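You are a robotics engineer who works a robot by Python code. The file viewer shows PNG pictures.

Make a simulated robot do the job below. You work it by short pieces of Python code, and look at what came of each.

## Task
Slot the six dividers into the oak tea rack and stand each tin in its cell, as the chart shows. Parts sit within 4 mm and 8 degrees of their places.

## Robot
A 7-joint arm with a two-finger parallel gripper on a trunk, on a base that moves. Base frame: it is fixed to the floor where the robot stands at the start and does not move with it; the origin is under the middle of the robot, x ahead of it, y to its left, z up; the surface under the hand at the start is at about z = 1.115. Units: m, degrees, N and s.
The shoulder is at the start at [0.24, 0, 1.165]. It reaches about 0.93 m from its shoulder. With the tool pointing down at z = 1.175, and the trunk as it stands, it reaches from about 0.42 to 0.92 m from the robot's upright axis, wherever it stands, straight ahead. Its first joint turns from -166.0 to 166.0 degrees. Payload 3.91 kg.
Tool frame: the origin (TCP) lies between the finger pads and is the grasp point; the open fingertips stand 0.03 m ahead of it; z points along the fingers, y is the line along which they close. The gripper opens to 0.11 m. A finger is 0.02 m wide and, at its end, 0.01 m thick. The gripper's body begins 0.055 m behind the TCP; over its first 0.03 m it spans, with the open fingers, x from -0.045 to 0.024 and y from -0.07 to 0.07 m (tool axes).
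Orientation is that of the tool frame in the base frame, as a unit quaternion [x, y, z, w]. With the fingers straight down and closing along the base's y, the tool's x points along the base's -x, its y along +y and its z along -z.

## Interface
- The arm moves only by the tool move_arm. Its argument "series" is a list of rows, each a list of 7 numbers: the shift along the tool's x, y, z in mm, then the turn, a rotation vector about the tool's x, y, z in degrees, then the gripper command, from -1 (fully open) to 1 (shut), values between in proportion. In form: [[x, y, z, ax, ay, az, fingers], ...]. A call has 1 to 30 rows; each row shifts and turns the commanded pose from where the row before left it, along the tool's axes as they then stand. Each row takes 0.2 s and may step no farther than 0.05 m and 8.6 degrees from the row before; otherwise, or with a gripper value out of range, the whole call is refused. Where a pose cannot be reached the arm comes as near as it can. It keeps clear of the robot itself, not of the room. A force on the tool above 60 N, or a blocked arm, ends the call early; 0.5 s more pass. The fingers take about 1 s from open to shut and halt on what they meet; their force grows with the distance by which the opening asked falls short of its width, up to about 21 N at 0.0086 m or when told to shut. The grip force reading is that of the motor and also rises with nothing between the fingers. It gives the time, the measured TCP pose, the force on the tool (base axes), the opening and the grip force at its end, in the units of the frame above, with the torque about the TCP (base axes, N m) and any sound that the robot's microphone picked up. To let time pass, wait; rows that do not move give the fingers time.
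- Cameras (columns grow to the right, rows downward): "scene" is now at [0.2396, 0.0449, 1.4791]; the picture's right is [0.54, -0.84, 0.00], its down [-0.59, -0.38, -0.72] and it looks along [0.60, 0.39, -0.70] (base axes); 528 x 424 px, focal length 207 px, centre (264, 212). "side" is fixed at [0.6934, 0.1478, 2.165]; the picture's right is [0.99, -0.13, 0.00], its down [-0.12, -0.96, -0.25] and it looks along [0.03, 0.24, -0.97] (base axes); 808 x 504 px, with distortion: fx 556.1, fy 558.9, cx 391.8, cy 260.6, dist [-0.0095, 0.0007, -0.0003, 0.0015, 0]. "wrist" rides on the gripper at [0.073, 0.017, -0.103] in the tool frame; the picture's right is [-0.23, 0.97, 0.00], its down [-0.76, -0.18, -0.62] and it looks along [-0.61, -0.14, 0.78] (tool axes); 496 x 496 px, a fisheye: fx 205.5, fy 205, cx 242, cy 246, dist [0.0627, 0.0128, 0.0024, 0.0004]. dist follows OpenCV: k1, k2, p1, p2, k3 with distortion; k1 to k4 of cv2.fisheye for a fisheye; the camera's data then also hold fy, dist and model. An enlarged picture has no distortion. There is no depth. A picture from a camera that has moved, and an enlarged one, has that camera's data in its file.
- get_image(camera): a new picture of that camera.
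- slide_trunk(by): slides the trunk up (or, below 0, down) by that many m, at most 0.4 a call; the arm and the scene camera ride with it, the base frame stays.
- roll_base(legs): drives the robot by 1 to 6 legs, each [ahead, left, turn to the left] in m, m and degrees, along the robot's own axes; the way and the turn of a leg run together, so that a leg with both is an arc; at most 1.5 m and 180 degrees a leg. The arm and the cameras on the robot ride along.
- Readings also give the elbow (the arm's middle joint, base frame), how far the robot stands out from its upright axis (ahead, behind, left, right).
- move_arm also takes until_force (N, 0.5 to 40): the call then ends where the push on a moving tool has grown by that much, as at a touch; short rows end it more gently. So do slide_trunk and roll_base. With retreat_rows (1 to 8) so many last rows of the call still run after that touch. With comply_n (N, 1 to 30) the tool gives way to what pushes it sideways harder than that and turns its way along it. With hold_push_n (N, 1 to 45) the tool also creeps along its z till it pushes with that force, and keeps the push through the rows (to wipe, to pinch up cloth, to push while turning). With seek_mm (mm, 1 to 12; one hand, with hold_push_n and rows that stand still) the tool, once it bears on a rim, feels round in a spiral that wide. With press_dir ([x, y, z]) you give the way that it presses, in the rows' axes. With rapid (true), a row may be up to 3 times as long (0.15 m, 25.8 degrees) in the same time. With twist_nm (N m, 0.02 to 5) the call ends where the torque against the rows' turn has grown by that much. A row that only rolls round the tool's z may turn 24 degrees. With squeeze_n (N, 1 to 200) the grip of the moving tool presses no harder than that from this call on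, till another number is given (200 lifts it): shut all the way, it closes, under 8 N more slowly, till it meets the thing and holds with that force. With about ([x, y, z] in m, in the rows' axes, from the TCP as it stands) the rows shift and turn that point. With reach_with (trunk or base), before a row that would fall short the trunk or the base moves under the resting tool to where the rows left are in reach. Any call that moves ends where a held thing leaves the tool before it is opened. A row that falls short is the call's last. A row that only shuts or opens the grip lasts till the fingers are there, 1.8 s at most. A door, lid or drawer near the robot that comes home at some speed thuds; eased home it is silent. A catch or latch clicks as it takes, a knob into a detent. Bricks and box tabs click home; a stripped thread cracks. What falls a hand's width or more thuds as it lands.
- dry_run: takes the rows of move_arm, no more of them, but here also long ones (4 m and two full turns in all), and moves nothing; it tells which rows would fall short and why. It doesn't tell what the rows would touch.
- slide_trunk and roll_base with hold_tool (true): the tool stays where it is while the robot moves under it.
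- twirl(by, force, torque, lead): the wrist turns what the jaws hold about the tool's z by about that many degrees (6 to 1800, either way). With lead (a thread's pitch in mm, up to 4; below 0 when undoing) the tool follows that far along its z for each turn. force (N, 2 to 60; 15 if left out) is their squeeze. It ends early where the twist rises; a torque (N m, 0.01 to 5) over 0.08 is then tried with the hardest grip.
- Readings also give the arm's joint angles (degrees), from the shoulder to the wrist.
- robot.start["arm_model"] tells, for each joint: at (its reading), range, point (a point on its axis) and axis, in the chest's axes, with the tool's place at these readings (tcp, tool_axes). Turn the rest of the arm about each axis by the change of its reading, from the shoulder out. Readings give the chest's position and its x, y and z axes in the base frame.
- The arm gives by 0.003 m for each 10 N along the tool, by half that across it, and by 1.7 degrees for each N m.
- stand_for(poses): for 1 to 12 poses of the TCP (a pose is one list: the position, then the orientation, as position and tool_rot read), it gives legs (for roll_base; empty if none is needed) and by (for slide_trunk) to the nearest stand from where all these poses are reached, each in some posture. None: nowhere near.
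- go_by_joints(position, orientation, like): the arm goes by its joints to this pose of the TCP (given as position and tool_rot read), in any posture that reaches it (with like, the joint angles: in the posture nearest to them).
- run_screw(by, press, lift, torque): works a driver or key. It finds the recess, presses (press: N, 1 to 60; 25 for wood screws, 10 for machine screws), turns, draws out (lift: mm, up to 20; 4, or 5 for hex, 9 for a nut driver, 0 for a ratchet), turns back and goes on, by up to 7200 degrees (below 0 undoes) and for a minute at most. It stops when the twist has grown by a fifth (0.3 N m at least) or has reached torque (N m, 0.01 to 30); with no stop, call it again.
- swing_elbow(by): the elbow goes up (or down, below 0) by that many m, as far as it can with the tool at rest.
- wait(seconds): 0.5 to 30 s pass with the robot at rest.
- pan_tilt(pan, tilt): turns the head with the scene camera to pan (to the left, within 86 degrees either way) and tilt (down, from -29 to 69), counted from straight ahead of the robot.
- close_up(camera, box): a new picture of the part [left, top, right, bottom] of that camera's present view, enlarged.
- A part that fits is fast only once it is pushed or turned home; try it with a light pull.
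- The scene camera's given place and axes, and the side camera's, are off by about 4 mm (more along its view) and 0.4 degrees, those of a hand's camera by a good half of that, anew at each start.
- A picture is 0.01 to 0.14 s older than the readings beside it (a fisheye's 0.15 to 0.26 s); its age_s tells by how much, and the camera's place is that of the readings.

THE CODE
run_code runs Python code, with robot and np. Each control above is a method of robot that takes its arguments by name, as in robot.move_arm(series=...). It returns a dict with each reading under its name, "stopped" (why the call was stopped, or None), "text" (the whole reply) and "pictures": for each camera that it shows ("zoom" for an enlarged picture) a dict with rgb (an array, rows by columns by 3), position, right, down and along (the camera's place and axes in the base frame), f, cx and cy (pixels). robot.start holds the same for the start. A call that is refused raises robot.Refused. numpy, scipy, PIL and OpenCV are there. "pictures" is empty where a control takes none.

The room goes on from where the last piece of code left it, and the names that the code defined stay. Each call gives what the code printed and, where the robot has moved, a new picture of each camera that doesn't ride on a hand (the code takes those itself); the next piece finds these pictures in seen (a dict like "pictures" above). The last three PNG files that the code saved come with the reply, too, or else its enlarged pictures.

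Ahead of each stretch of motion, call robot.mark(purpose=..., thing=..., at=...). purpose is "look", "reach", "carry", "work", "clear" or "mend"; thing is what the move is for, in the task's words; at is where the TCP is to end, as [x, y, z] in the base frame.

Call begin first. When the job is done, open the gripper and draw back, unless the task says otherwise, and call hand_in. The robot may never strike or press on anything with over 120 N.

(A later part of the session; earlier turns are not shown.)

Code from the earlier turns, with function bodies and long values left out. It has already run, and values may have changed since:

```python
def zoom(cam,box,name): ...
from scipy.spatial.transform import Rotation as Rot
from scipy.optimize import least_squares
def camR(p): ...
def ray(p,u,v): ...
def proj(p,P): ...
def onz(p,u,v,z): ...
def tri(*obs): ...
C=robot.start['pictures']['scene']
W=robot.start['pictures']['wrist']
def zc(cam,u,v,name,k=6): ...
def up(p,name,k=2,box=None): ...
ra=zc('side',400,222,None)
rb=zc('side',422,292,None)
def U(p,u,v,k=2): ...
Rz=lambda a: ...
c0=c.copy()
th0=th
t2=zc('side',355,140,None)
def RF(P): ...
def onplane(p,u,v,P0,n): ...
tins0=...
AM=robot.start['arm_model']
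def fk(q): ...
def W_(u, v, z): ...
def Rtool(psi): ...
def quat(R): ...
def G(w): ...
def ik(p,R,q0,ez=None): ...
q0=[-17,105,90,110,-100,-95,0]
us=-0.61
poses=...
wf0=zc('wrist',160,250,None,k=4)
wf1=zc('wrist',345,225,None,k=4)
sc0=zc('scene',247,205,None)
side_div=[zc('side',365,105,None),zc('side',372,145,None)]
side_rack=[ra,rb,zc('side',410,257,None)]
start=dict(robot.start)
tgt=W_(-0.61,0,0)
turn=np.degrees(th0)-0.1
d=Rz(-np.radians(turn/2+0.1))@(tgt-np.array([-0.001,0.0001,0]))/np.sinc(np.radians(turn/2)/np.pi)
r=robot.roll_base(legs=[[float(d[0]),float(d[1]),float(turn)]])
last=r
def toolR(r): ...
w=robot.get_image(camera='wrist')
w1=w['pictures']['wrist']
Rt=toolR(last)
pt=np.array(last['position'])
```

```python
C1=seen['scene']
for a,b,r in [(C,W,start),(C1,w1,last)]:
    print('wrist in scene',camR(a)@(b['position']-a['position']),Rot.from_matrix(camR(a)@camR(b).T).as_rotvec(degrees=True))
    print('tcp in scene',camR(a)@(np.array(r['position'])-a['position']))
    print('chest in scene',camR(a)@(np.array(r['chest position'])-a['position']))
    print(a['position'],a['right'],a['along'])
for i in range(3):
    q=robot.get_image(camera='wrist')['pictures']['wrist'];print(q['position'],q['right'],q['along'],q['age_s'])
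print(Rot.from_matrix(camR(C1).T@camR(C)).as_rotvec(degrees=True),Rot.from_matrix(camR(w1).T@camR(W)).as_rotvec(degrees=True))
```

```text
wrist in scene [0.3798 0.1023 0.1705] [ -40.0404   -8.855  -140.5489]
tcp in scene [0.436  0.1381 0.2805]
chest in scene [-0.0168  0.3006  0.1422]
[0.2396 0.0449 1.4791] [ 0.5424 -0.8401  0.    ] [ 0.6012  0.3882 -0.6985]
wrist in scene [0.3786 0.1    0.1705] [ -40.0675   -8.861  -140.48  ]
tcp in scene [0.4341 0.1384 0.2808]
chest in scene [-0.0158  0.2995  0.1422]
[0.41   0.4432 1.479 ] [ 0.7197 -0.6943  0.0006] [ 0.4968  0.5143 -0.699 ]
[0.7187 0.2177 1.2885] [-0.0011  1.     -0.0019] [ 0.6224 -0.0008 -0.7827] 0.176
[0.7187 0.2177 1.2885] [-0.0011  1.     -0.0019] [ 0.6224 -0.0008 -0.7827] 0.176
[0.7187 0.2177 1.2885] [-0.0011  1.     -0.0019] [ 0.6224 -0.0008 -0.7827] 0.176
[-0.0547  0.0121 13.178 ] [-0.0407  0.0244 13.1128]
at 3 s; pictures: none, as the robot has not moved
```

```python
src='''
import numpy as np, cv2
from scipy.ndimage import map_coordinates
from scipy.optimize import least_squares
from scipy.spatial.transform import Rotation as Rot
from PIL import Image
def Tm(R=np.eye(3),t=(0,0,0)):
    T=np.eye(4);T[:3,:3]=R;T[:3,3]=t;return T
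def Tv(x): return Tm(Rot.from_rotvec(x[3:6],degrees=True).as_matrix(),np.array(x[:3])/1000)
def vT(T): return np.r_[1000*T[:3,3],Rot.from_matrix(T[:3,:3]).as_rotvec(degrees=True)]
inv=np.linalg.inv
def ap(T,P): return P@T[:3,:3].T+T[:3,3]
def camT(p):
    R=np.array([p['right'],p['down'],p['along']],float).T
    u,s,vt=np.linalg.svd(R);return Tm(u@vt,p['position'])
def pj(p,Q):
    fy=p.get('fy',p['f'])
    if p.get('model')=='fisheye':
        r=np.hypot(Q[:,0],Q[:,1])+1e-12; t=np.arctan2(r,Q[:,2]); k=p['dist']
        td=t*(1+k[0]*t**2+k[1]*t**4+k[2]*t**6+k[3]*t**8)
        return np.c_[p['cx']+p['f']*td*Q[:,0]/r,p['cy']+fy*td*Q[:,1]/r]-PXO
    z=np.maximum(Q[:,2],1e-4);x=Q[:,0]/z; y=Q[:,1]/z
    if p.get('model')=='radial':
        k1,k2,p1,p2,k3=p['dist']; r2=x*x+y*y; c=1+k1*r2+k2*r2**2+k3*r2**3
        x,y=x*c+2*p1*x*y+p2*(r2+2*x*x),y*c+p1*(r2+2*y*y)+2*p2*x*y
    return np.c_[p['cx']+p['f']*x,p['cy']+fy*y]-PXO
PXO=0.5
def rack_model(nw=7.3,wall=12,nd=13,fl=44,H=52,cell=49):
    a=(2*55+cell)/2;b=(4*55+cell)/2;A=a+wall;B=b+wall;bx=[];E=[]
    def segs(L,cs):
        e=[-L]+[c+s*nw/2 for c in cs for s in(-1,1)]+[L];return list(zip(e[::2],e[1::2]))
    for s in(-1,1):
        bx.append((sorted([s*a,s*A]),(-B,B),(-H,-nd)));bx.append(((-A,A),sorted([s*b,s*B]),(-H,-nd)))
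        for l,h in segs(B,[-82.5,-27.5,27.5,82.5]):
            bx.append((sorted([s*a,s*A]),(l,h),(-nd,0)))
            E+=[((s*A,l,0),(s*A,h,0)),((s*a,max(l,-b),0),(s*a,min(h,b),0))]
            for e in(l,h):
                if abs(e)<B-1: E+=[((s*a,e,0),(s*A,e,0)),((s*a,e,0),(s*a,e,-nd)),((s*A,e,0),(s*A,e,-nd))]
        for l,h in segs(A,[-27.5,27.5]):
            bx.append(((l,h),sorted([s*b,s*B]),(-nd,0)))
            E+=[((l,s*B,0),(h,s*B,0)),((max(l,-a),s*b,0),(min(h,a),s*b,0))]
            for e in(l,h):
                if abs(e)<A-1: E+=[((e,s*b,0),(e,s*B,0)),((e,s*b,0),(e,s*b,-nd)),((e,s*B,0),(e,s*B,-nd))]
        E+=[((s*a,-b,-fl),(s*a,b,-fl)),((-a,s*b,-fl),(a,s*b,-fl))]
        for t in(-1,1): E.append(((s*A,t*B,0),(s*A,t*B,-H)))
    return np.array(E,float)/1000,np.array(bx,float)/1000
def div_model(long,t=6,h=44,ear=12,eh=12,gap=0.7,nw=7.3,nd=22,over=11.2):
    # x along the length, y across, z up, origin in the middle of the top edge
    b0=(134.5 if long else 79.5);b=b0-gap;L=b0+over
    cs=[-82.5,-27.5,27.5,82.5] if long else [-27.5,27.5]
    if long:
        pr=[(-L,0)]+[q for c in cs for q in[(c-nw/2,0),(c-nw/2,-nd),(c+nw/2,-nd),(c+nw/2,0)]]+[(L,0),(L,-eh),(b,-eh),(b,-h),(-b,-h),(-b,-eh),(-L,-eh)]
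    else:
        pr=[(-L,0),(L,0),(L,-eh),(b,-eh),(b,-h)]+[q for c in cs[::-1] for q in[(c+nw/2,-h),(c+nw/2,nd-h),(c-nw/2,nd-h),(c-nw/2,-h)]]+[(-b,-h),(-b,-eh),(-L,-eh)]
    E=[]
    for i,(x,z) in enumerate(pr):
        x2,z2=pr[(i+1)%len(pr)]
        E+=[((x,s*t/2,z),(x2,s*t/2,z2)) for s in(-1,1)]+[((x,-t/2,z),(x,t/2,z))]
    e=[-b]+[c+s*nw/2 for c in cs for s in(-1,1)]+[b];y=(-t/2,t/2)
    bx=[((l,hh),y,(-h,0)) for l,hh in zip(e[::2],e[1::2])]+[((-b,b),y,(-h,-nd) if long else (nd-h,0)),((-L,-b),y,(-eh,0)),((b,L),y,(-eh,0))]
    return np.array(E,float)/1000,np.array(bx,float)/1000
def hidden(P,o,bx,eps=0.0003):
    D=o-P;n=np.linalg.norm(D,axis=1,keepdims=True);D=D/n;D[np.abs(D)<1e-9]=1e-9
    t0=(bx[None,:,:,0]+eps*.3-P[:,None])/D[:,None];t1=(bx[None,:,:,1]-eps*.3-P[:,None])/D[:,None]
    a=np.minimum(t0,t1).max(2);b=np.maximum(t0,t1).min(2)
    return ((b>a)&(b>eps)&(a<n)).any(1)
def samples(E,step=0.002,margin=0.0008):
    I=[];S=[]
    for i,(a,b) in enumerate(E):
        L=np.linalg.norm(b-a);n=max(1,int(round(L/step)));m=min(margin/L,0.3)
        s=m+(1-2*m)*(np.arange(n)+.5)/n;I+=[i]*n;S+=list(s)
    return np.array(I),np.array(S)
def pts(E,I,S): return E[I,0]+(E[I,1]-E[I,0])*S[:,None]
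def prep(p):
    if '_g' not in p: p['_g']=cv2.GaussianBlur(np.sqrt(p['rgb'].astype(np.float32)/255)*255,(0,0),0.8)
    return p['_g']
def search(p,uv,n,R,thr=2.0):
    g=prep(p);k=np.arange(-R-2,R+2.01,0.5);tg=np.c_[-n[:,1],n[:,0]];pr=0
    for o in(-2,-1,0,1,2):
        X=uv[:,None]+k[None,:,None]*n[:,None]+o*tg[:,None]
        pr=pr+np.stack([map_coordinates(g[:,:,c],[X[...,1],X[...,0]],order=1,mode='nearest') for c in range(3)],-1)/5
    d=np.linalg.norm(pr[:,2:]-pr[:,:-2],axis=2)/np.sqrt(3);kk=k[1:-1]
    pk=np.zeros_like(d,bool);pk[:,1:-1]=(d[:,1:-1]>=d[:,:-2])&(d[:,1:-1]>d[:,2:])
    sc=np.sqrt(d)*pk*np.exp(-.5*(kk/(0.8*R))**2)*(np.abs(kk)<=R)*(d>thr);j=np.clip(sc.argmax(1),1,len(kk)-2);i=np.arange(len(j))
    a,b,c=d[i,j-1],d[i,j],d[i,j+1];off=np.clip(.5*(a-c)/(a-2*b+c-1e-9),-1,1)*.5
    return kk[j]+off,sc[i,j]>0,b
def visible(p,Tco,E,bx,I,S,occ=()):
    P=pts(E,I,S);Q=ap(Tco,P);uv=pj(p,Q);D=E[I,1]-E[I,0];D/=np.linalg.norm(D,axis=1,keepdims=True)
    t=pj(p,ap(Tco,P+D*1e-4))-uv;tl=np.linalg.norm(t,axis=1);t/=tl[:,None]+1e-12
    H,W=p['rgb'].shape[:2];ok=(Q[:,2]>0.01)&(uv[:,0]>5)&(uv[:,0]<W-6)&(uv[:,1]>5)&(uv[:,1]<H-6)
    if p.get('model')=='fisheye': ok&=np.hypot(uv[:,0]-248,uv[:,1]-248)<240
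    if len(bx): ok&=~hidden(P,inv(Tco)[:3,3],bx)
    for To,b in occ:
        Ti=inv(To);ok&=~hidden(ap(Ti,Q),Ti[:3,3],b)
    if 'mask' in p:
        ii=np.clip(uv.round().astype(int),0,[W-1,H-1]);ok&=~p['mask'][ii[:,1],ii[:,0]]
    return ok,uv,np.c_[-t[:,1],t[:,0]],Q
def match(p,Tco,E,bx,I,S,Rmm,occ=(),thr=2.0):
    ok,uv,n,Q=visible(p,Tco,E,bx,I,S,occ);idx=np.where(ok)[0]
    if len(idx)==0: return None
    sc=p['f']/np.median(Q[idx,2] if p.get('model')!='fisheye' else np.linalg.norm(Q[idx],axis=1))/1000
    off,good,st=search(p,uv[idx],n[idx],max(2,int(round(Rmm*sc))),thr)
    idx=idx[good]
    if len(idx)==0: return None
    return dict(p=p,idx=idx,uv=uv[idx]+n[idx]*off[good,None],n=n[idx],w=np.minimum(st[good]/6,1),sc=sc)
def resid(m,Tco,P): return ((pj(m['p'],ap(Tco,P[m['idx']]))-m['uv'])*m['n']).sum(1)*m['w']
def fit(tiles,T0,model,sig=(5,5,5,2,2,2),occ=(),Rs=(4,2.5,1.5,0.8,0.6),step=0.002,Tinit=None,thr=2.0):
    E,bx=model;I,S=samples(E,step);P=pts(E,I,S);sig=np.array(sig,float)
    x=np.zeros(6) if Tinit is None else vT(inv(T0)@Tinit)
    for R in Rs:
        ms=[m for m in(match(p,T0@Tv(x),E,bx,I,S,R,occ,thr) for p in tiles) if m]
        f=lambda x:np.concatenate([resid(m,T0@Tv(x),P)/max(0.6,0.25*R*m['sc']) for m in ms]+[np.tile(x/sig/2,4)*PW])
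        s=least_squares(f,x,loss='cauchy',x_scale=np.minimum(sig,1));x=s.x
    r=np.concatenate([resid(m,T0@Tv(x),P)/m['w']/m['sc'] for m in ms])
    cov=np.linalg.pinv(s.jac.T@s.jac)
    return T0@Tv(x),dict(x=x,n=len(r),med=float(np.median(np.abs(r))),sd=np.sqrt(np.diag(cov)),ms=ms)
PW=2.0
def overlay(p,items,k=2,occ=()):
    im=cv2.resize(p['rgb'],None,fx=k,fy=k,interpolation=cv2.INTER_CUBIC)
    for j,(T,(E,bx)) in enumerate(items):
        I,S=samples(E,0.001,0);oc=list(occ)+[(T2,m[1]) for i,(T2,m) in enumerate(items) if i!=j and len(m[1])]
        ok,uv,n,Q=visible(p,T,E,bx,I,S,oc)
        for u,v in (uv[ok]+.5)*k-.5: cv2.circle(im,(int(round(u*8)),int(round(v*8))),7,[(0,255,255),(255,255,0),(255,0,255),(0,255,0)][j%4],-1,cv2.LINE_AA,3)
    return im
def save(name,ims,cols=2):
    if not isinstance(ims,list): ims=[ims]
    h=max(i.shape[0] for i in ims);w=max(i.shape[1] for i in ims);cols=min(cols,len(ims));rows=-(-len(ims)//cols)
    o=np.zeros((rows*h,cols*w,3),np.uint8)
    for j,i in enumerate(ims): o[j//cols*h:j//cols*h+i.shape[0],j%cols*w:j%cols*w+i.shape[1]]=i
    Image.fromarray(o).save(name+'.png')
'''
open('vis.py','w').write(src);exec(src)
Tbr=Tm(Rz(th0),c0)
RM=rack_model()
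w1z=[zc('wrist',335,150,None,k=4),zc('wrist',395,145,None,k=4)]
views={'side':side_rack,'scene0':[sc0],'w1':w1z}
Tv_={}
for k,t in views.items():
    T0=inv(camT(t[0]))@Tbr
    T,inf=fit(t,T0,RM,sig=(6,6,6,.5,.5,.5),Rs=(10,8,6,4,2.5,1.5,0.8,0.6));Tv_[k]=T
    print(k,inf['x'],inf['n'],inf['med'],inf['sd'])
save('a',overlay(ra,[(Tv_['side'],RM)]));save('b',overlay(sc0,[(Tv_['scene0'],RM)],3));save('c',[overlay(p,[(Tv_['w1'],RM)]) for p in w1z])
```

```text
side [-0.2048 -1.2373  2.7225  0.1632  0.2556  0.0524] 2254 0.11031886051998532 [0.0201 0.0341 0.1404 0.0252 0.0247 0.0066]
scene0 [ 4.898  -2.8248 -3.9151  0.1719 -0.1217 -0.3163] 1422 0.09256033263670543 [0.1348 0.0676 0.1302 0.0203 0.0178 0.0177]
w1 [ 4.9562  7.4775 -6.4901 -0.1472  0.0157 -0.0765] 2462 0.16839980675070862 [0.0262 0.0529 0.0977 0.0244 0.0337 0.0115]
at 3 s; pictures: a.png, b.png, c.png
```

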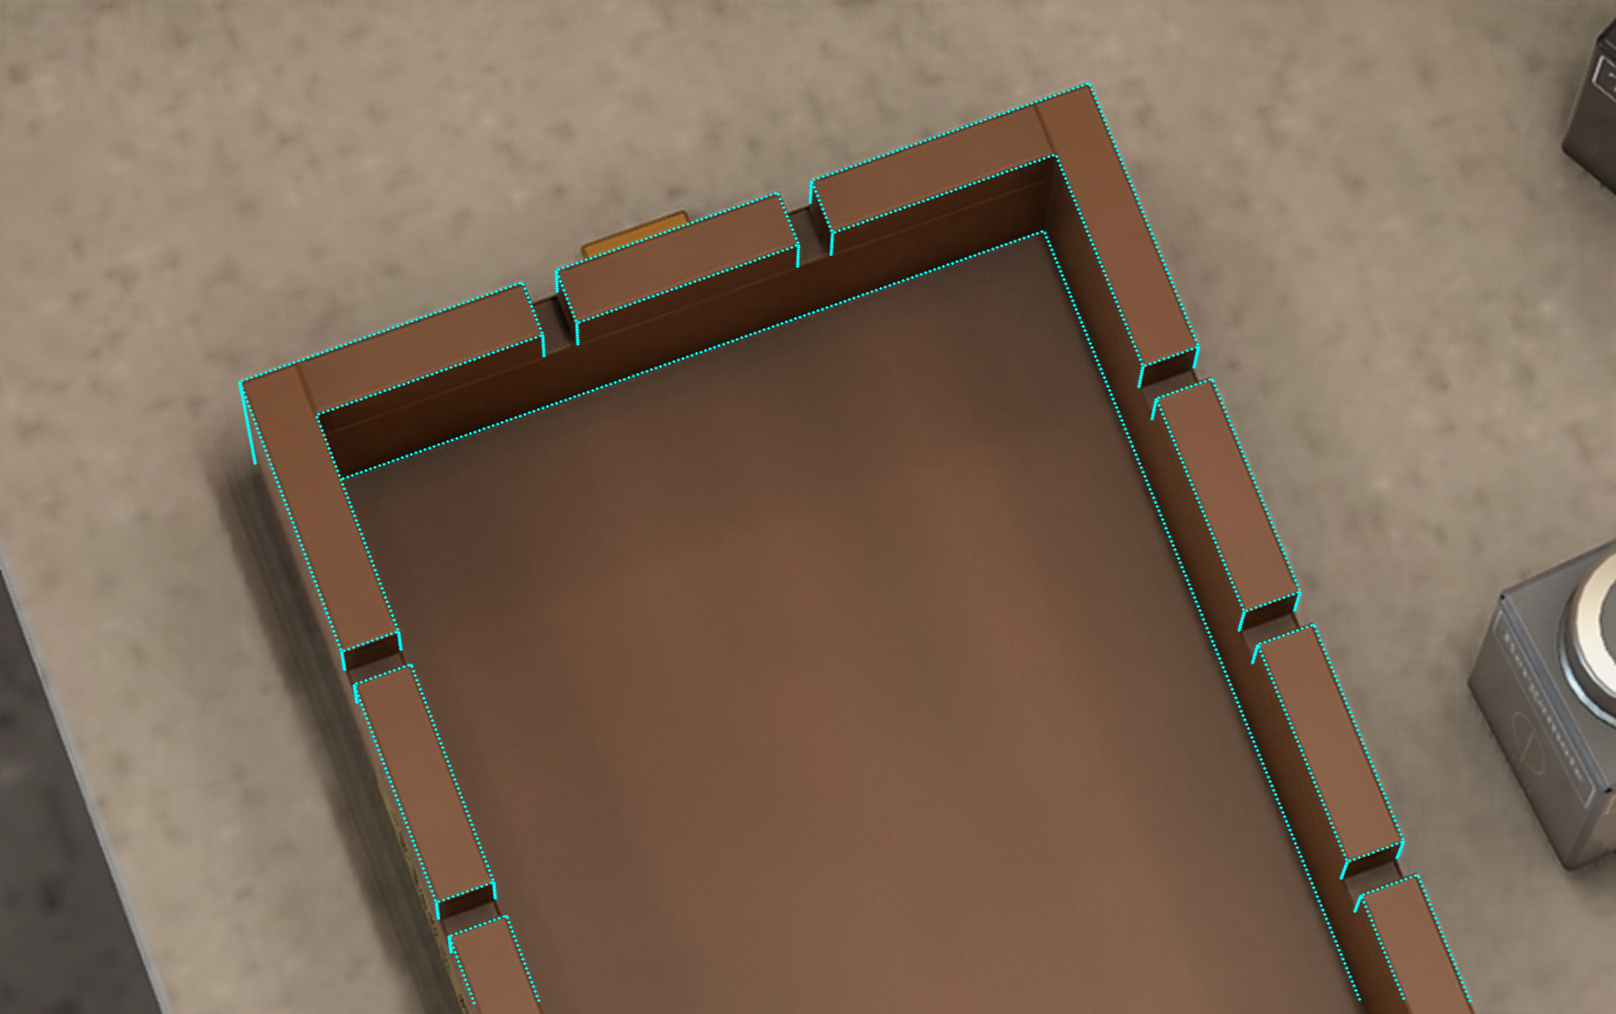

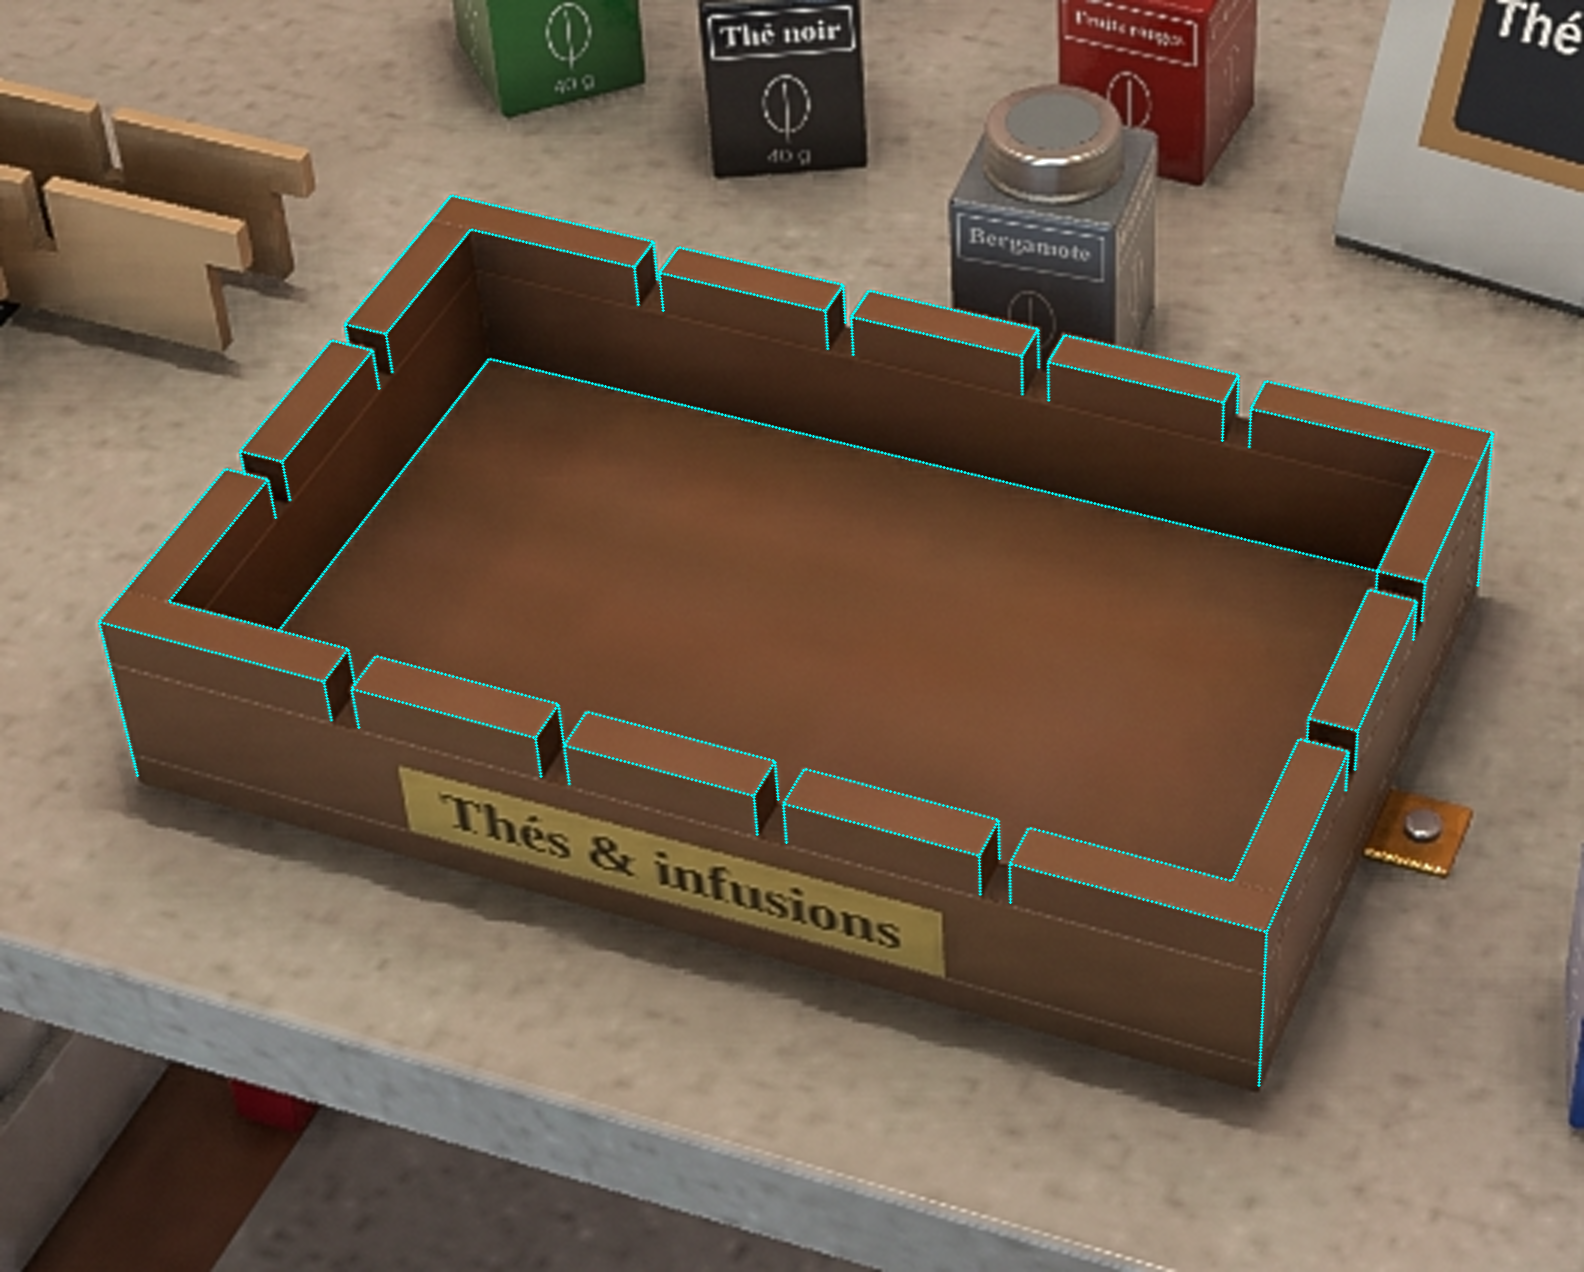

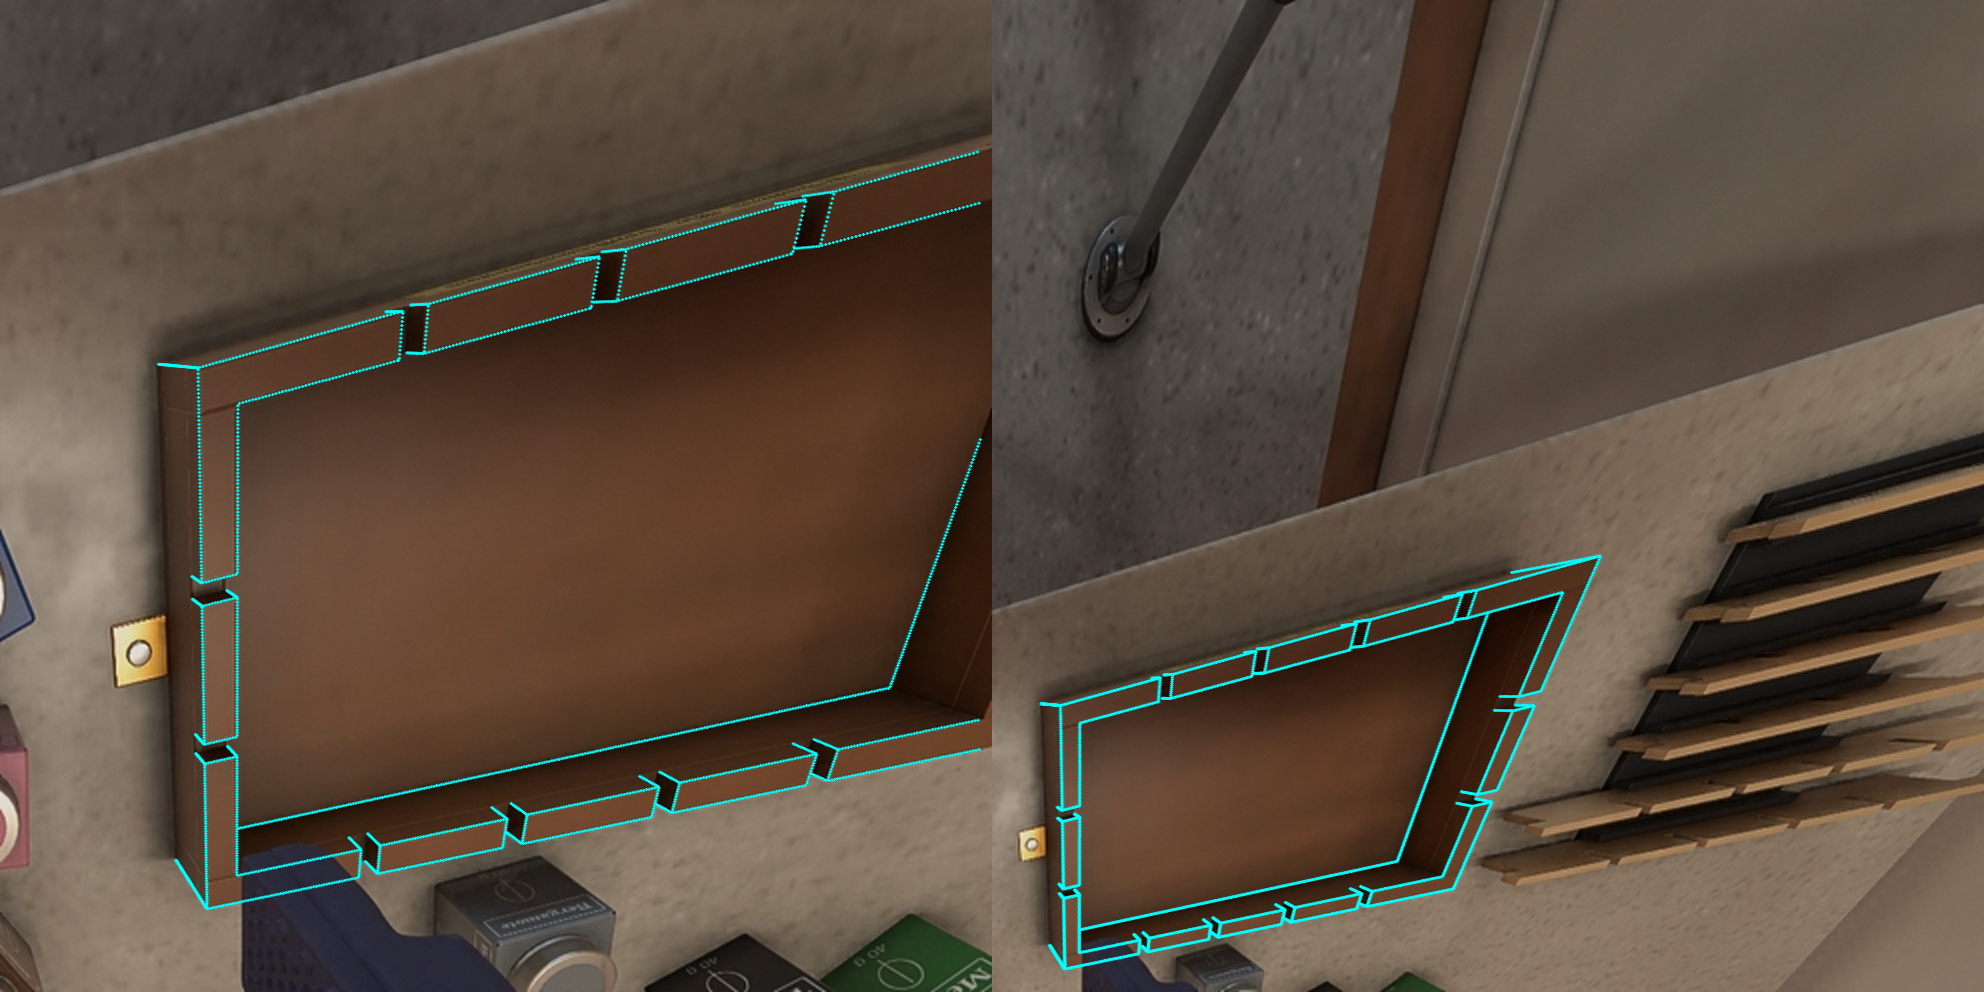

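```python
def fitdims(obs,mk,d0,sd,Rs=(1.5,1,0.7,0.6),step=0.002):
    # obs: list of dict(tiles,T,sig,occ,kind); mk(kind,**dims)
    keys=list(d0);n=len(keys);x=np.r_[[d0[k] for k in keys],np.zeros(6*len(obs))]
    kinds={o['kind'] for o in obs}
    IS={k:samples(mk(k,**d0)[0],step) for k in kinds}
    for R in Rs:
        M={k:mk(k,**dict(zip(keys,x[:n]))) for k in kinds}
        ms=[[m for m in (match(p,o['T']@Tv(x[n+6*i:n+6*i+6]),*M[o['kind']],*IS[o['kind']],R,o.get('occ',())) for p in o['tiles']) if m] for i,o in enumerate(obs)]
        def f(x):
            P={k:pts(mk(k,**dict(zip(keys,x[:n])))[0],*IS[k]) for k in kinds};out=[(x[:n]-[d0[k] for k in keys])/sd]
            for i,o in enumerate(obs):
                y=x[n+6*i:n+6*i+6];T=o['T']@Tv(y);out+=[resid(m,T,P[o['kind']])/0.6 for m in ms[i]]+[np.tile(y/np.array(o['sig']),4)]
            return np.concatenate(out)
        x=least_squares(f,x,loss='cauchy').x
    return dict(zip(keys,np.round(x[:n],2))),[o['T']@Tv(x[n+6*i:n+6*i+6]) for i,o in enumerate(obs)]
obs=[dict(tiles=views[k],T=Tv_[k],sig=(5,5,5,.5,.5,.5),kind=0) for k in views]
rd,Ts=fitdims(obs,lambda k,**d:rack_model(**d),dict(nw=7.3,wall=12,fl=44,cell=49),2.0);print(rd)
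RM=rack_model(**rd)
VIEWS=[]
for k,cam,T in zip(views,('side','scene','wrist'),Ts):
    T,inf=fit(views[k],T,RM,Rs=(1,.6));Tv_[k]=T
    VIEWS.append(dict(cam=cam,Tbc=camT(views[k][0]),Tcr=T,sd=inf['sd']))
    print(k,vT(inv(Tbr)@camT(views[k][0])@T),inf['med'])
def adjust(VIEWS,ssd=0.01):
    cams=['side','scene','wrist'];pri={'side':[4,4,6,.4,.4,.4],'scene':[4,4,6,.4,.4,.4],'wrist':[2.3,2.3,3,.25,.25,.25]}
    def f(x):
        Tr=Tbr@Tv([x[0],x[1],x[2],0,0,x[3]]);out=[[x[4]/100/ssd]]
        for i,c in enumerate(cams): out.append(x[5+6*i:11+6*i]/pri[c])
        for j,v in enumerate(VIEWS):
            i=cams.index(v['cam']);e=x[23+6*j:29+6*j]
            out.append(e/([.8,.8,.8,.06,.06,.06] if v['cam']!='side' else [.01]*3+[.001]*3))
            Tc=v['Tbc']@Tv(e)@Tv(x[5+6*i:11+6*i]);To=v['Tcr'].copy();To[:3,3]*=1+x[4]/100
            out.append(vT(inv(To)@inv(Tc)@Tr)/(3*v['sd']+[.1,.1,.2,.03,.03,.02]))
        return np.concatenate(out)
    s=least_squares(f,np.zeros(23+6*len(VIEWS)));x=s.x;sd=np.sqrt(np.diag(np.linalg.inv(s.jac.T@s.jac)))
    print('rack',x[:5],sd[:5],'cost',s.cost)
    for i,c in enumerate(cams): print(c,x[5+6*i:11+6*i],sd[5+6*i:11+6*i])
    return Tbr@Tv([x[0],x[1],x[2],0,0,x[3]]),{c:Tv(x[5+6*i:11+6*i]) for i,c in enumerate(cams)},x
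TR,ERR,xx=adjust(VIEWS)
print(vT(TR))
```

```text
{'nw': np.float64(7.14), 'wall': np.float64(11.77), 'fl': np.float64(44.68), 'cell': np.float64(49.5)}
side [-0.2078 -1.1153  2.0501  0.1903  0.2213  0.0428] 0.11207233165518148
scene0 [ 5.5188 -2.5152 -4.43    0.1855 -0.167  -0.3044] 0.14300067258096755
w1 [ 5.1067  7.7077 -7.0297 -0.0127 -0.0338 -0.0465] 0.17805479201144347
rack [  5.8829   5.4309 -10.0446   0.0076   0.6456] [2.6863 2.497  3.8512 0.1837 0.5394] cost 4.560147397610574
side [-2.0842 -5.2295  5.379  -0.0141  0.2255 -0.0231] [2.6037 2.6024 4.4106 0.0918 0.1006 0.1821]
scene [-3.8309 -1.223   0.1967 -0.1957 -0.1595 -0.2802] [2.5109 2.606  3.0141 0.0999 0.1525 0.1579]
wrist [-3.1729  0.7233  0.8372  0.0156  0.0017 -0.0565] [1.9341 1.9245 2.5931 0.1212 0.1441 0.1572]
[784.1419 487.8556 876.9554   0.       0.      13.1458]
at 3 s; pictures: none, as the robot has not moved
```

```python
def Tbc(p,cam): return camT(p)@ERR[cam]
sd1=[zc('scene',262,235,None),zc('scene',245,252,None)]
def Tdiv(u,v,z=0,yaw=90): return Tm(Rz(np.radians(yaw)),np.array([u,v,z])/1000)
# side camera relative to the rack
Tsr=inv(Tbc(ra,'side'))@TR
DV={}
sp=dict(position=inv(Tsr)[:3,3],right=Tsr[0,:3],down=Tsr[1,:3],along=Tsr[2,:3])
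init={'S1':-79.7,'S2':-43.9,'S3':-8.2,'S4':27.2,'L1':63.1,'L2':98.7}
for k,u in init.items():
    P=W_(u/1000,0.3413,0.885);d=camT(ra)[:3,:3].T@(P-ra['position']);d=Tsr[:3,:3].T@d;o=inv(Tsr)[:3,3];X=o+d*(-0.003-o[2])/d[2]
    DV[k]=Tdiv(*(1000*X))
DM={True:div_model(True),False:div_model(False)}
def occs(Tcr,skip,DV): return [(Tcr@T,DM[k[0]=='L'][1]) for k,T in DV.items() if k!=skip]
for k in DV:
    T,inf=fit(side_div+[t2],Tsr@DV[k],DM[k[0]=='L'],sig=(3,3,.3,1,.1,.5),occ=occs(Tsr,k,DV),Rs=(2,1.5,1,.6));DV[k]=inv(Tsr)@T
    print(k,vT(DV[k]),inf['med'],inf['n'])
save('a',overlay(side_div[1],[(Tsr@T,DM[k[0]=='L']) for k,T in DV.items()]))
Tcr=inv(Tbc(sd1[0],'scene'))@TR
save('b',overlay(sd1[1],[(Tcr@T,DM[k[0]=='L']) for k,T in DV.items()],3))
```

```text
S1 [-79.7627 344.0514  -3.0114  -0.1506  -0.1356  89.9384] 0.06840984264653545 798
S2 [-43.9193 342.8352  -3.0033  -0.1099  -0.1296  89.9365] 0.04942808436000912 952
S3 [ -8.0698 343.2471  -2.9897   0.0461  -0.8247  90.006 ] 0.06425872424477183 974
S4 [ 27.8214 342.2141  -3.0137   0.0582   1.2479  89.8587] 0.08768951372499025 994
L1 [ 63.6754 343.4165  -2.9651   0.0204  -1.0304  90.0524] 0.14096153526799055 1368
L2 [ 99.5753 343.671   -3.0263  -0.3996  -1.6063  90.0519] 0.13780551187496068 1340
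at 3 s; pictures: a.png, b.png
```

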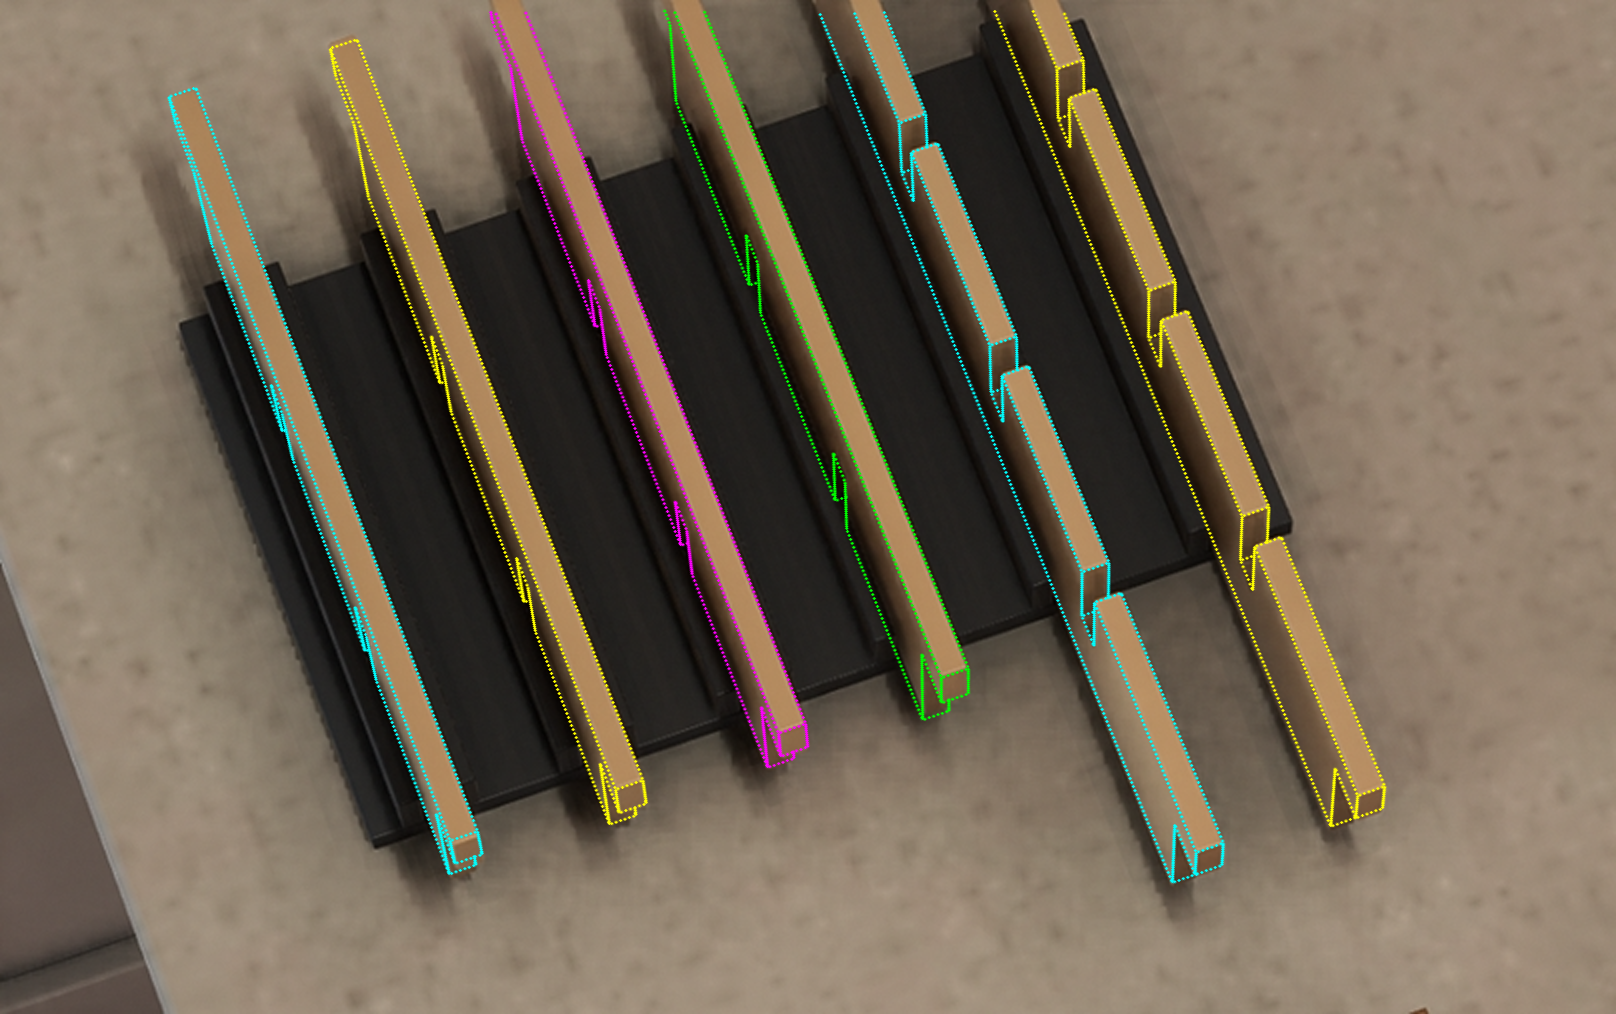

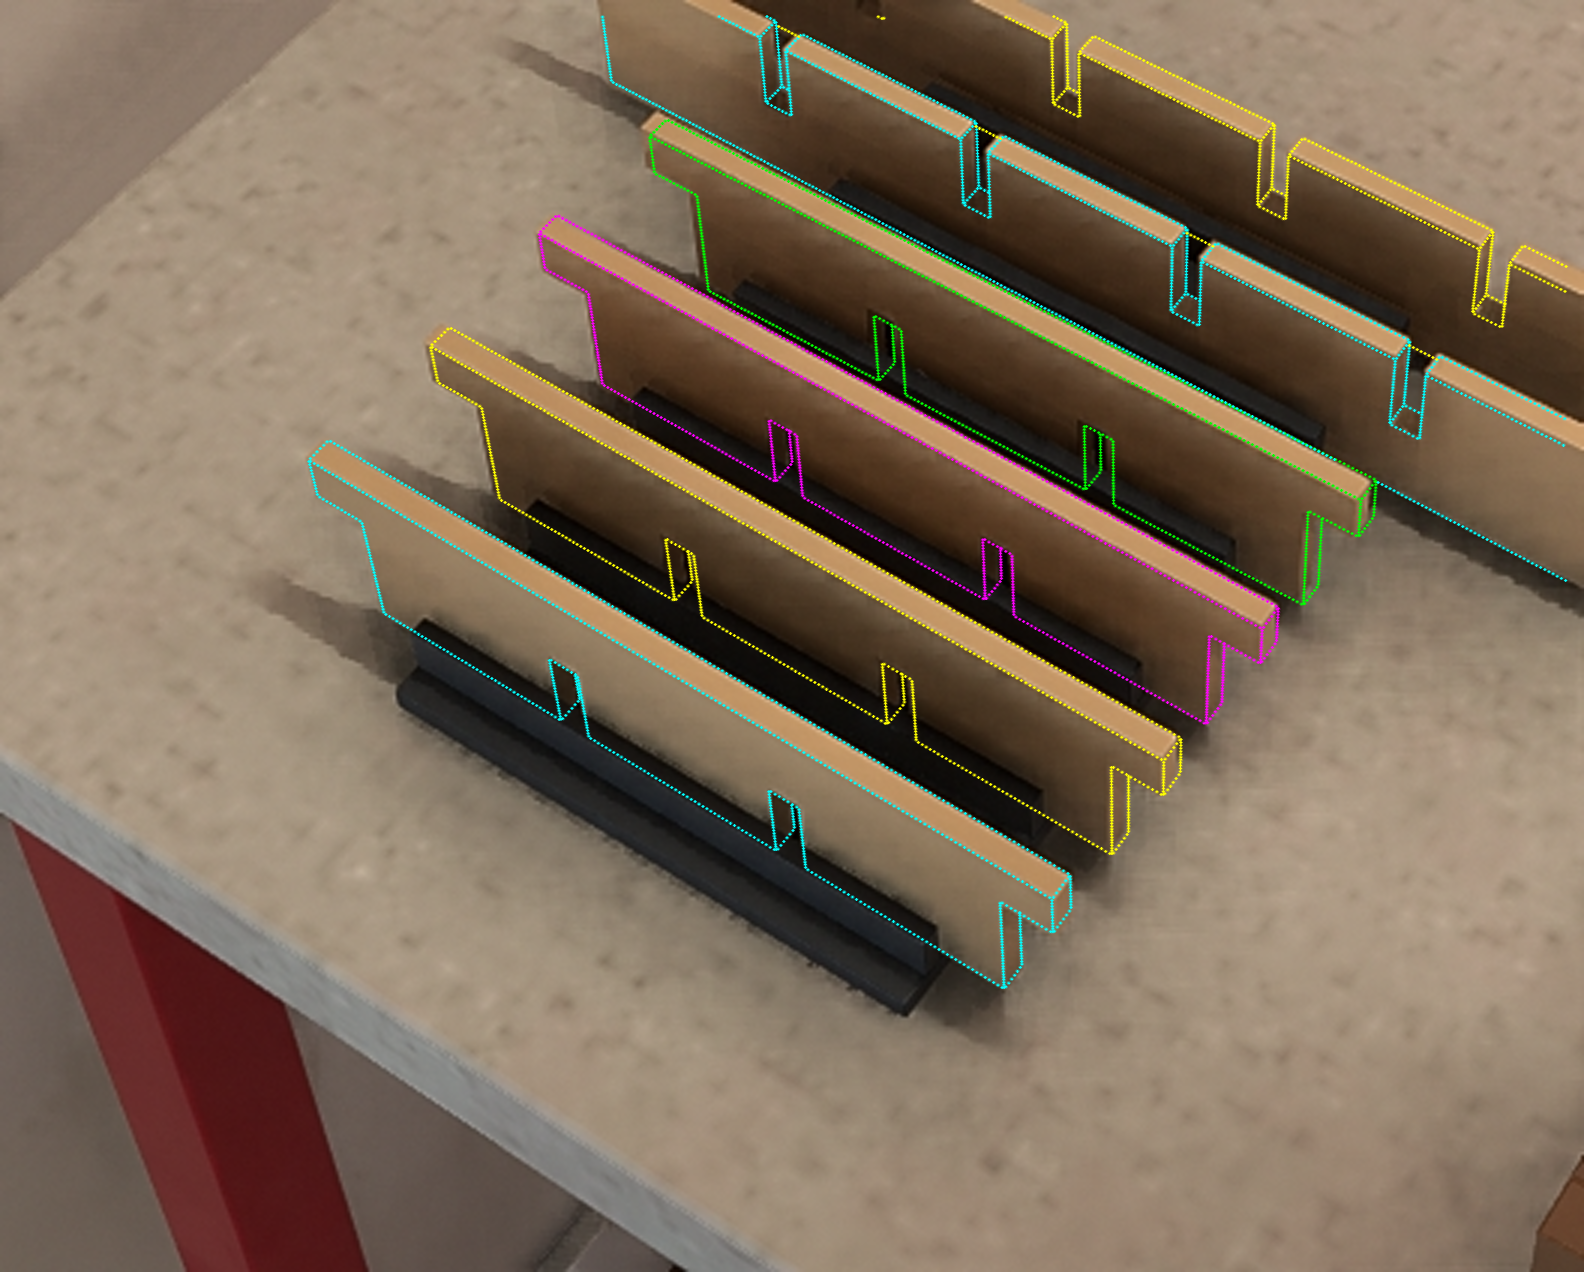

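```python
def samples(E,step=0.002,margin=0.0006):
    I=[];S=[]
    for i,(a,b) in enumerate(E):
        L=np.linalg.norm(b-a);n=max(1,int(round(L/step if margin==0 else 2.2*np.sqrt(L*0.006)/step)));m=min(margin/L,0.3)
        s=m+(1-2*m)*(np.arange(n)+.5)/n;I+=[i]*n;S+=list(s)
    return np.array(I),np.array(S)
def Tread(r): return Tm(toolR(r),r['position'])
def TT(u,v,z,psi): # tool pose in the rack frame (mm, deg)
    return Tm(Rtool(psi),np.array([u,v,z],float)/1000)
def plan(T0,w0,wps,vmax=46,wmax=8.2,blend=0.03,acc=1.5):
    # wps: list of (T, opening m or None)
    R0=T0[:3,:3];K=[np.r_[1000*T0[:3,3],0,0,0,w0]]
    for T,w in wps: K.append(np.r_[1000*T[:3,3],Rot.from_matrix(R0.T@T[:3,:3]).as_rotvec(degrees=True),K[-1][6] if w is None else w])
    K=np.array(K);D=[K[0]]
    for i in range(1,len(K)-1):
        la=np.linalg.norm(K[i,:3]-K[i-1,:3]);lb=np.linalg.norm(K[i+1,:3]-K[i,:3]);b=1000*(blend[i-1] if np.ndim(blend) else blend)
        A=K[i]+(K[i-1]-K[i])*min(b/max(la,1e-6),.5 if i>1 else .9);B=K[i]+(K[i+1]-K[i])*min(b/max(lb,1e-6),.5 if i<len(K)-2 else .9)
        D+=[(1-t)**2*A+2*t*(1-t)*K[i]+t*t*B for t in np.linspace(0,1,13)]
    D.append(K[-1]);D=np.array(D);d=np.diff(D,axis=0)
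    ds=np.maximum(np.linalg.norm(d[:,:3],axis=1)/vmax,np.linalg.norm(d[:,3:6],axis=1)/wmax)+1e-9;s=np.r_[0,np.cumsum(ds)]
    N=max(1,int(np.ceil(s[-1]+acc))) if s[-1]>0.08 else 1
    while True:
        t=(np.arange(N)+.5);v=np.minimum(1,np.minimum(t,N-t)/max(acc,1e-6)+.1) if acc else np.ones(N);q=np.cumsum(v)/v.sum()*s[-1]
        if np.diff(np.r_[0,q]).max()<=1.02: break
        N+=1
    X=np.array([np.interp(q,s,D[:,j]) for j in range(7)]).T;rows=[];Tp=T0
    for x in X:
        T=Tm(R0@Rot.from_rotvec(x[3:6],degrees=True).as_matrix(),x[:3]/1000);rows.append([round(float(a),3) for a in vT(inv(Tp)@T)]+[round(G(x[6]),4)]);Tp=T
    return rows
ST=dict(T=None,w=0.11)
def show(r):
    T=inv(TR)@Tread(r);x=T[:3,0]
    print('t',r['clock'],'tcp(rack)',np.round(1000*T[:3,3],1),'psi',round(np.degrees(np.arctan2(x[1],x[0])),2),'F',r['wrist_force'],'tq',r['ft_torque'],'open',r['opening'],'grip',r['finger_force'],'q',r['joint angles'],'STOP:' ,r['stopped'])
    ex=[l for l in r['text'].split('\n') if l.split(':')[0] not in ('clock','position','tool_rot','wrist_force','ft_torque','opening','finger_force','joint angles','elbow','trunk travel left (down, up)','robot x, y, heading','stands out','chest position','chest axes','head pan, tilt')]
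    if ex: print('   ',ex)
LOG=[]
def run(rows,**kw):
    global last
    r=robot.move_arm(series=rows,**kw);last=r;LOG.append((rows,kw,{k:v for k,v in r.items() if k!='pictures'}))
    for row in rows: ST['T']=ST['T']@Tv(row[:6])
    ST['w']=(1-rows[-1][6])/2*0.11
    if r['stopped']: ST['T']=Tread(r)
    show(r);return r
def go(wps,pre=(),post=(),kw={},**pk):
    return run(list(pre)+plan(ST['T'],ST['w'] if not pre else (1-pre[-1][6])/2*0.11,wps,**pk)+list(post),**kw)
def mark(purpose,thing,T): robot.mark(purpose=purpose,thing=thing,at=[round(float(a),4) for a in T[:3,3]])
SC=1.006
ST['T']=Tm(Rtool(180+13.15),np.array(last['position']))
hov=TR@TT(99.5*SC,344*SC,-3+30+28,90)
rows=plan(ST['T'],0.11,[(TR@TT(90,310,125,92),0.028),(hov,0.028)],blend=0.05)
print(len(rows));print(robot.dry_run(series=rows)['text'])
```

```text
17
every row is in reach
at 3 s; pictures: scene, side
```

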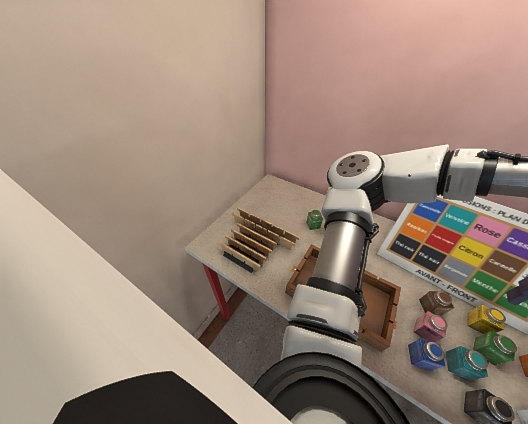

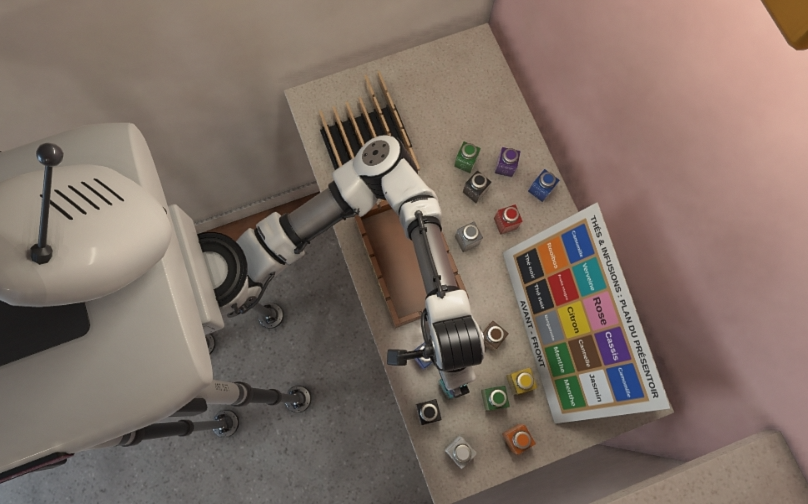

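```python
mark('reach','long divider',TR@TT(100,346,5,90))
r=run(rows);print(r['elbow'],list(r['pictures']))
w2=robot.get_image(camera='wrist')['pictures']['wrist'];up(w2,'a')
```

```text
t 7.1 tcp(rack) [100.2 345.4  52.5] psi 89.77 F [0.6, 0.2, 0.5] tq [0.02, 0.0, -0.02] open 0.0277 grip 0.1 q [-77.5, 85.1, 88.6, 81.8, -85.2, -90.7, 85.9] STOP: None
    ["joints allow a turn about the tool's z of: [80.0, -260.0]"]
[0.45, 0.7585, 1.1351] []
at 7 s; pictures: scene, side, a.png
```

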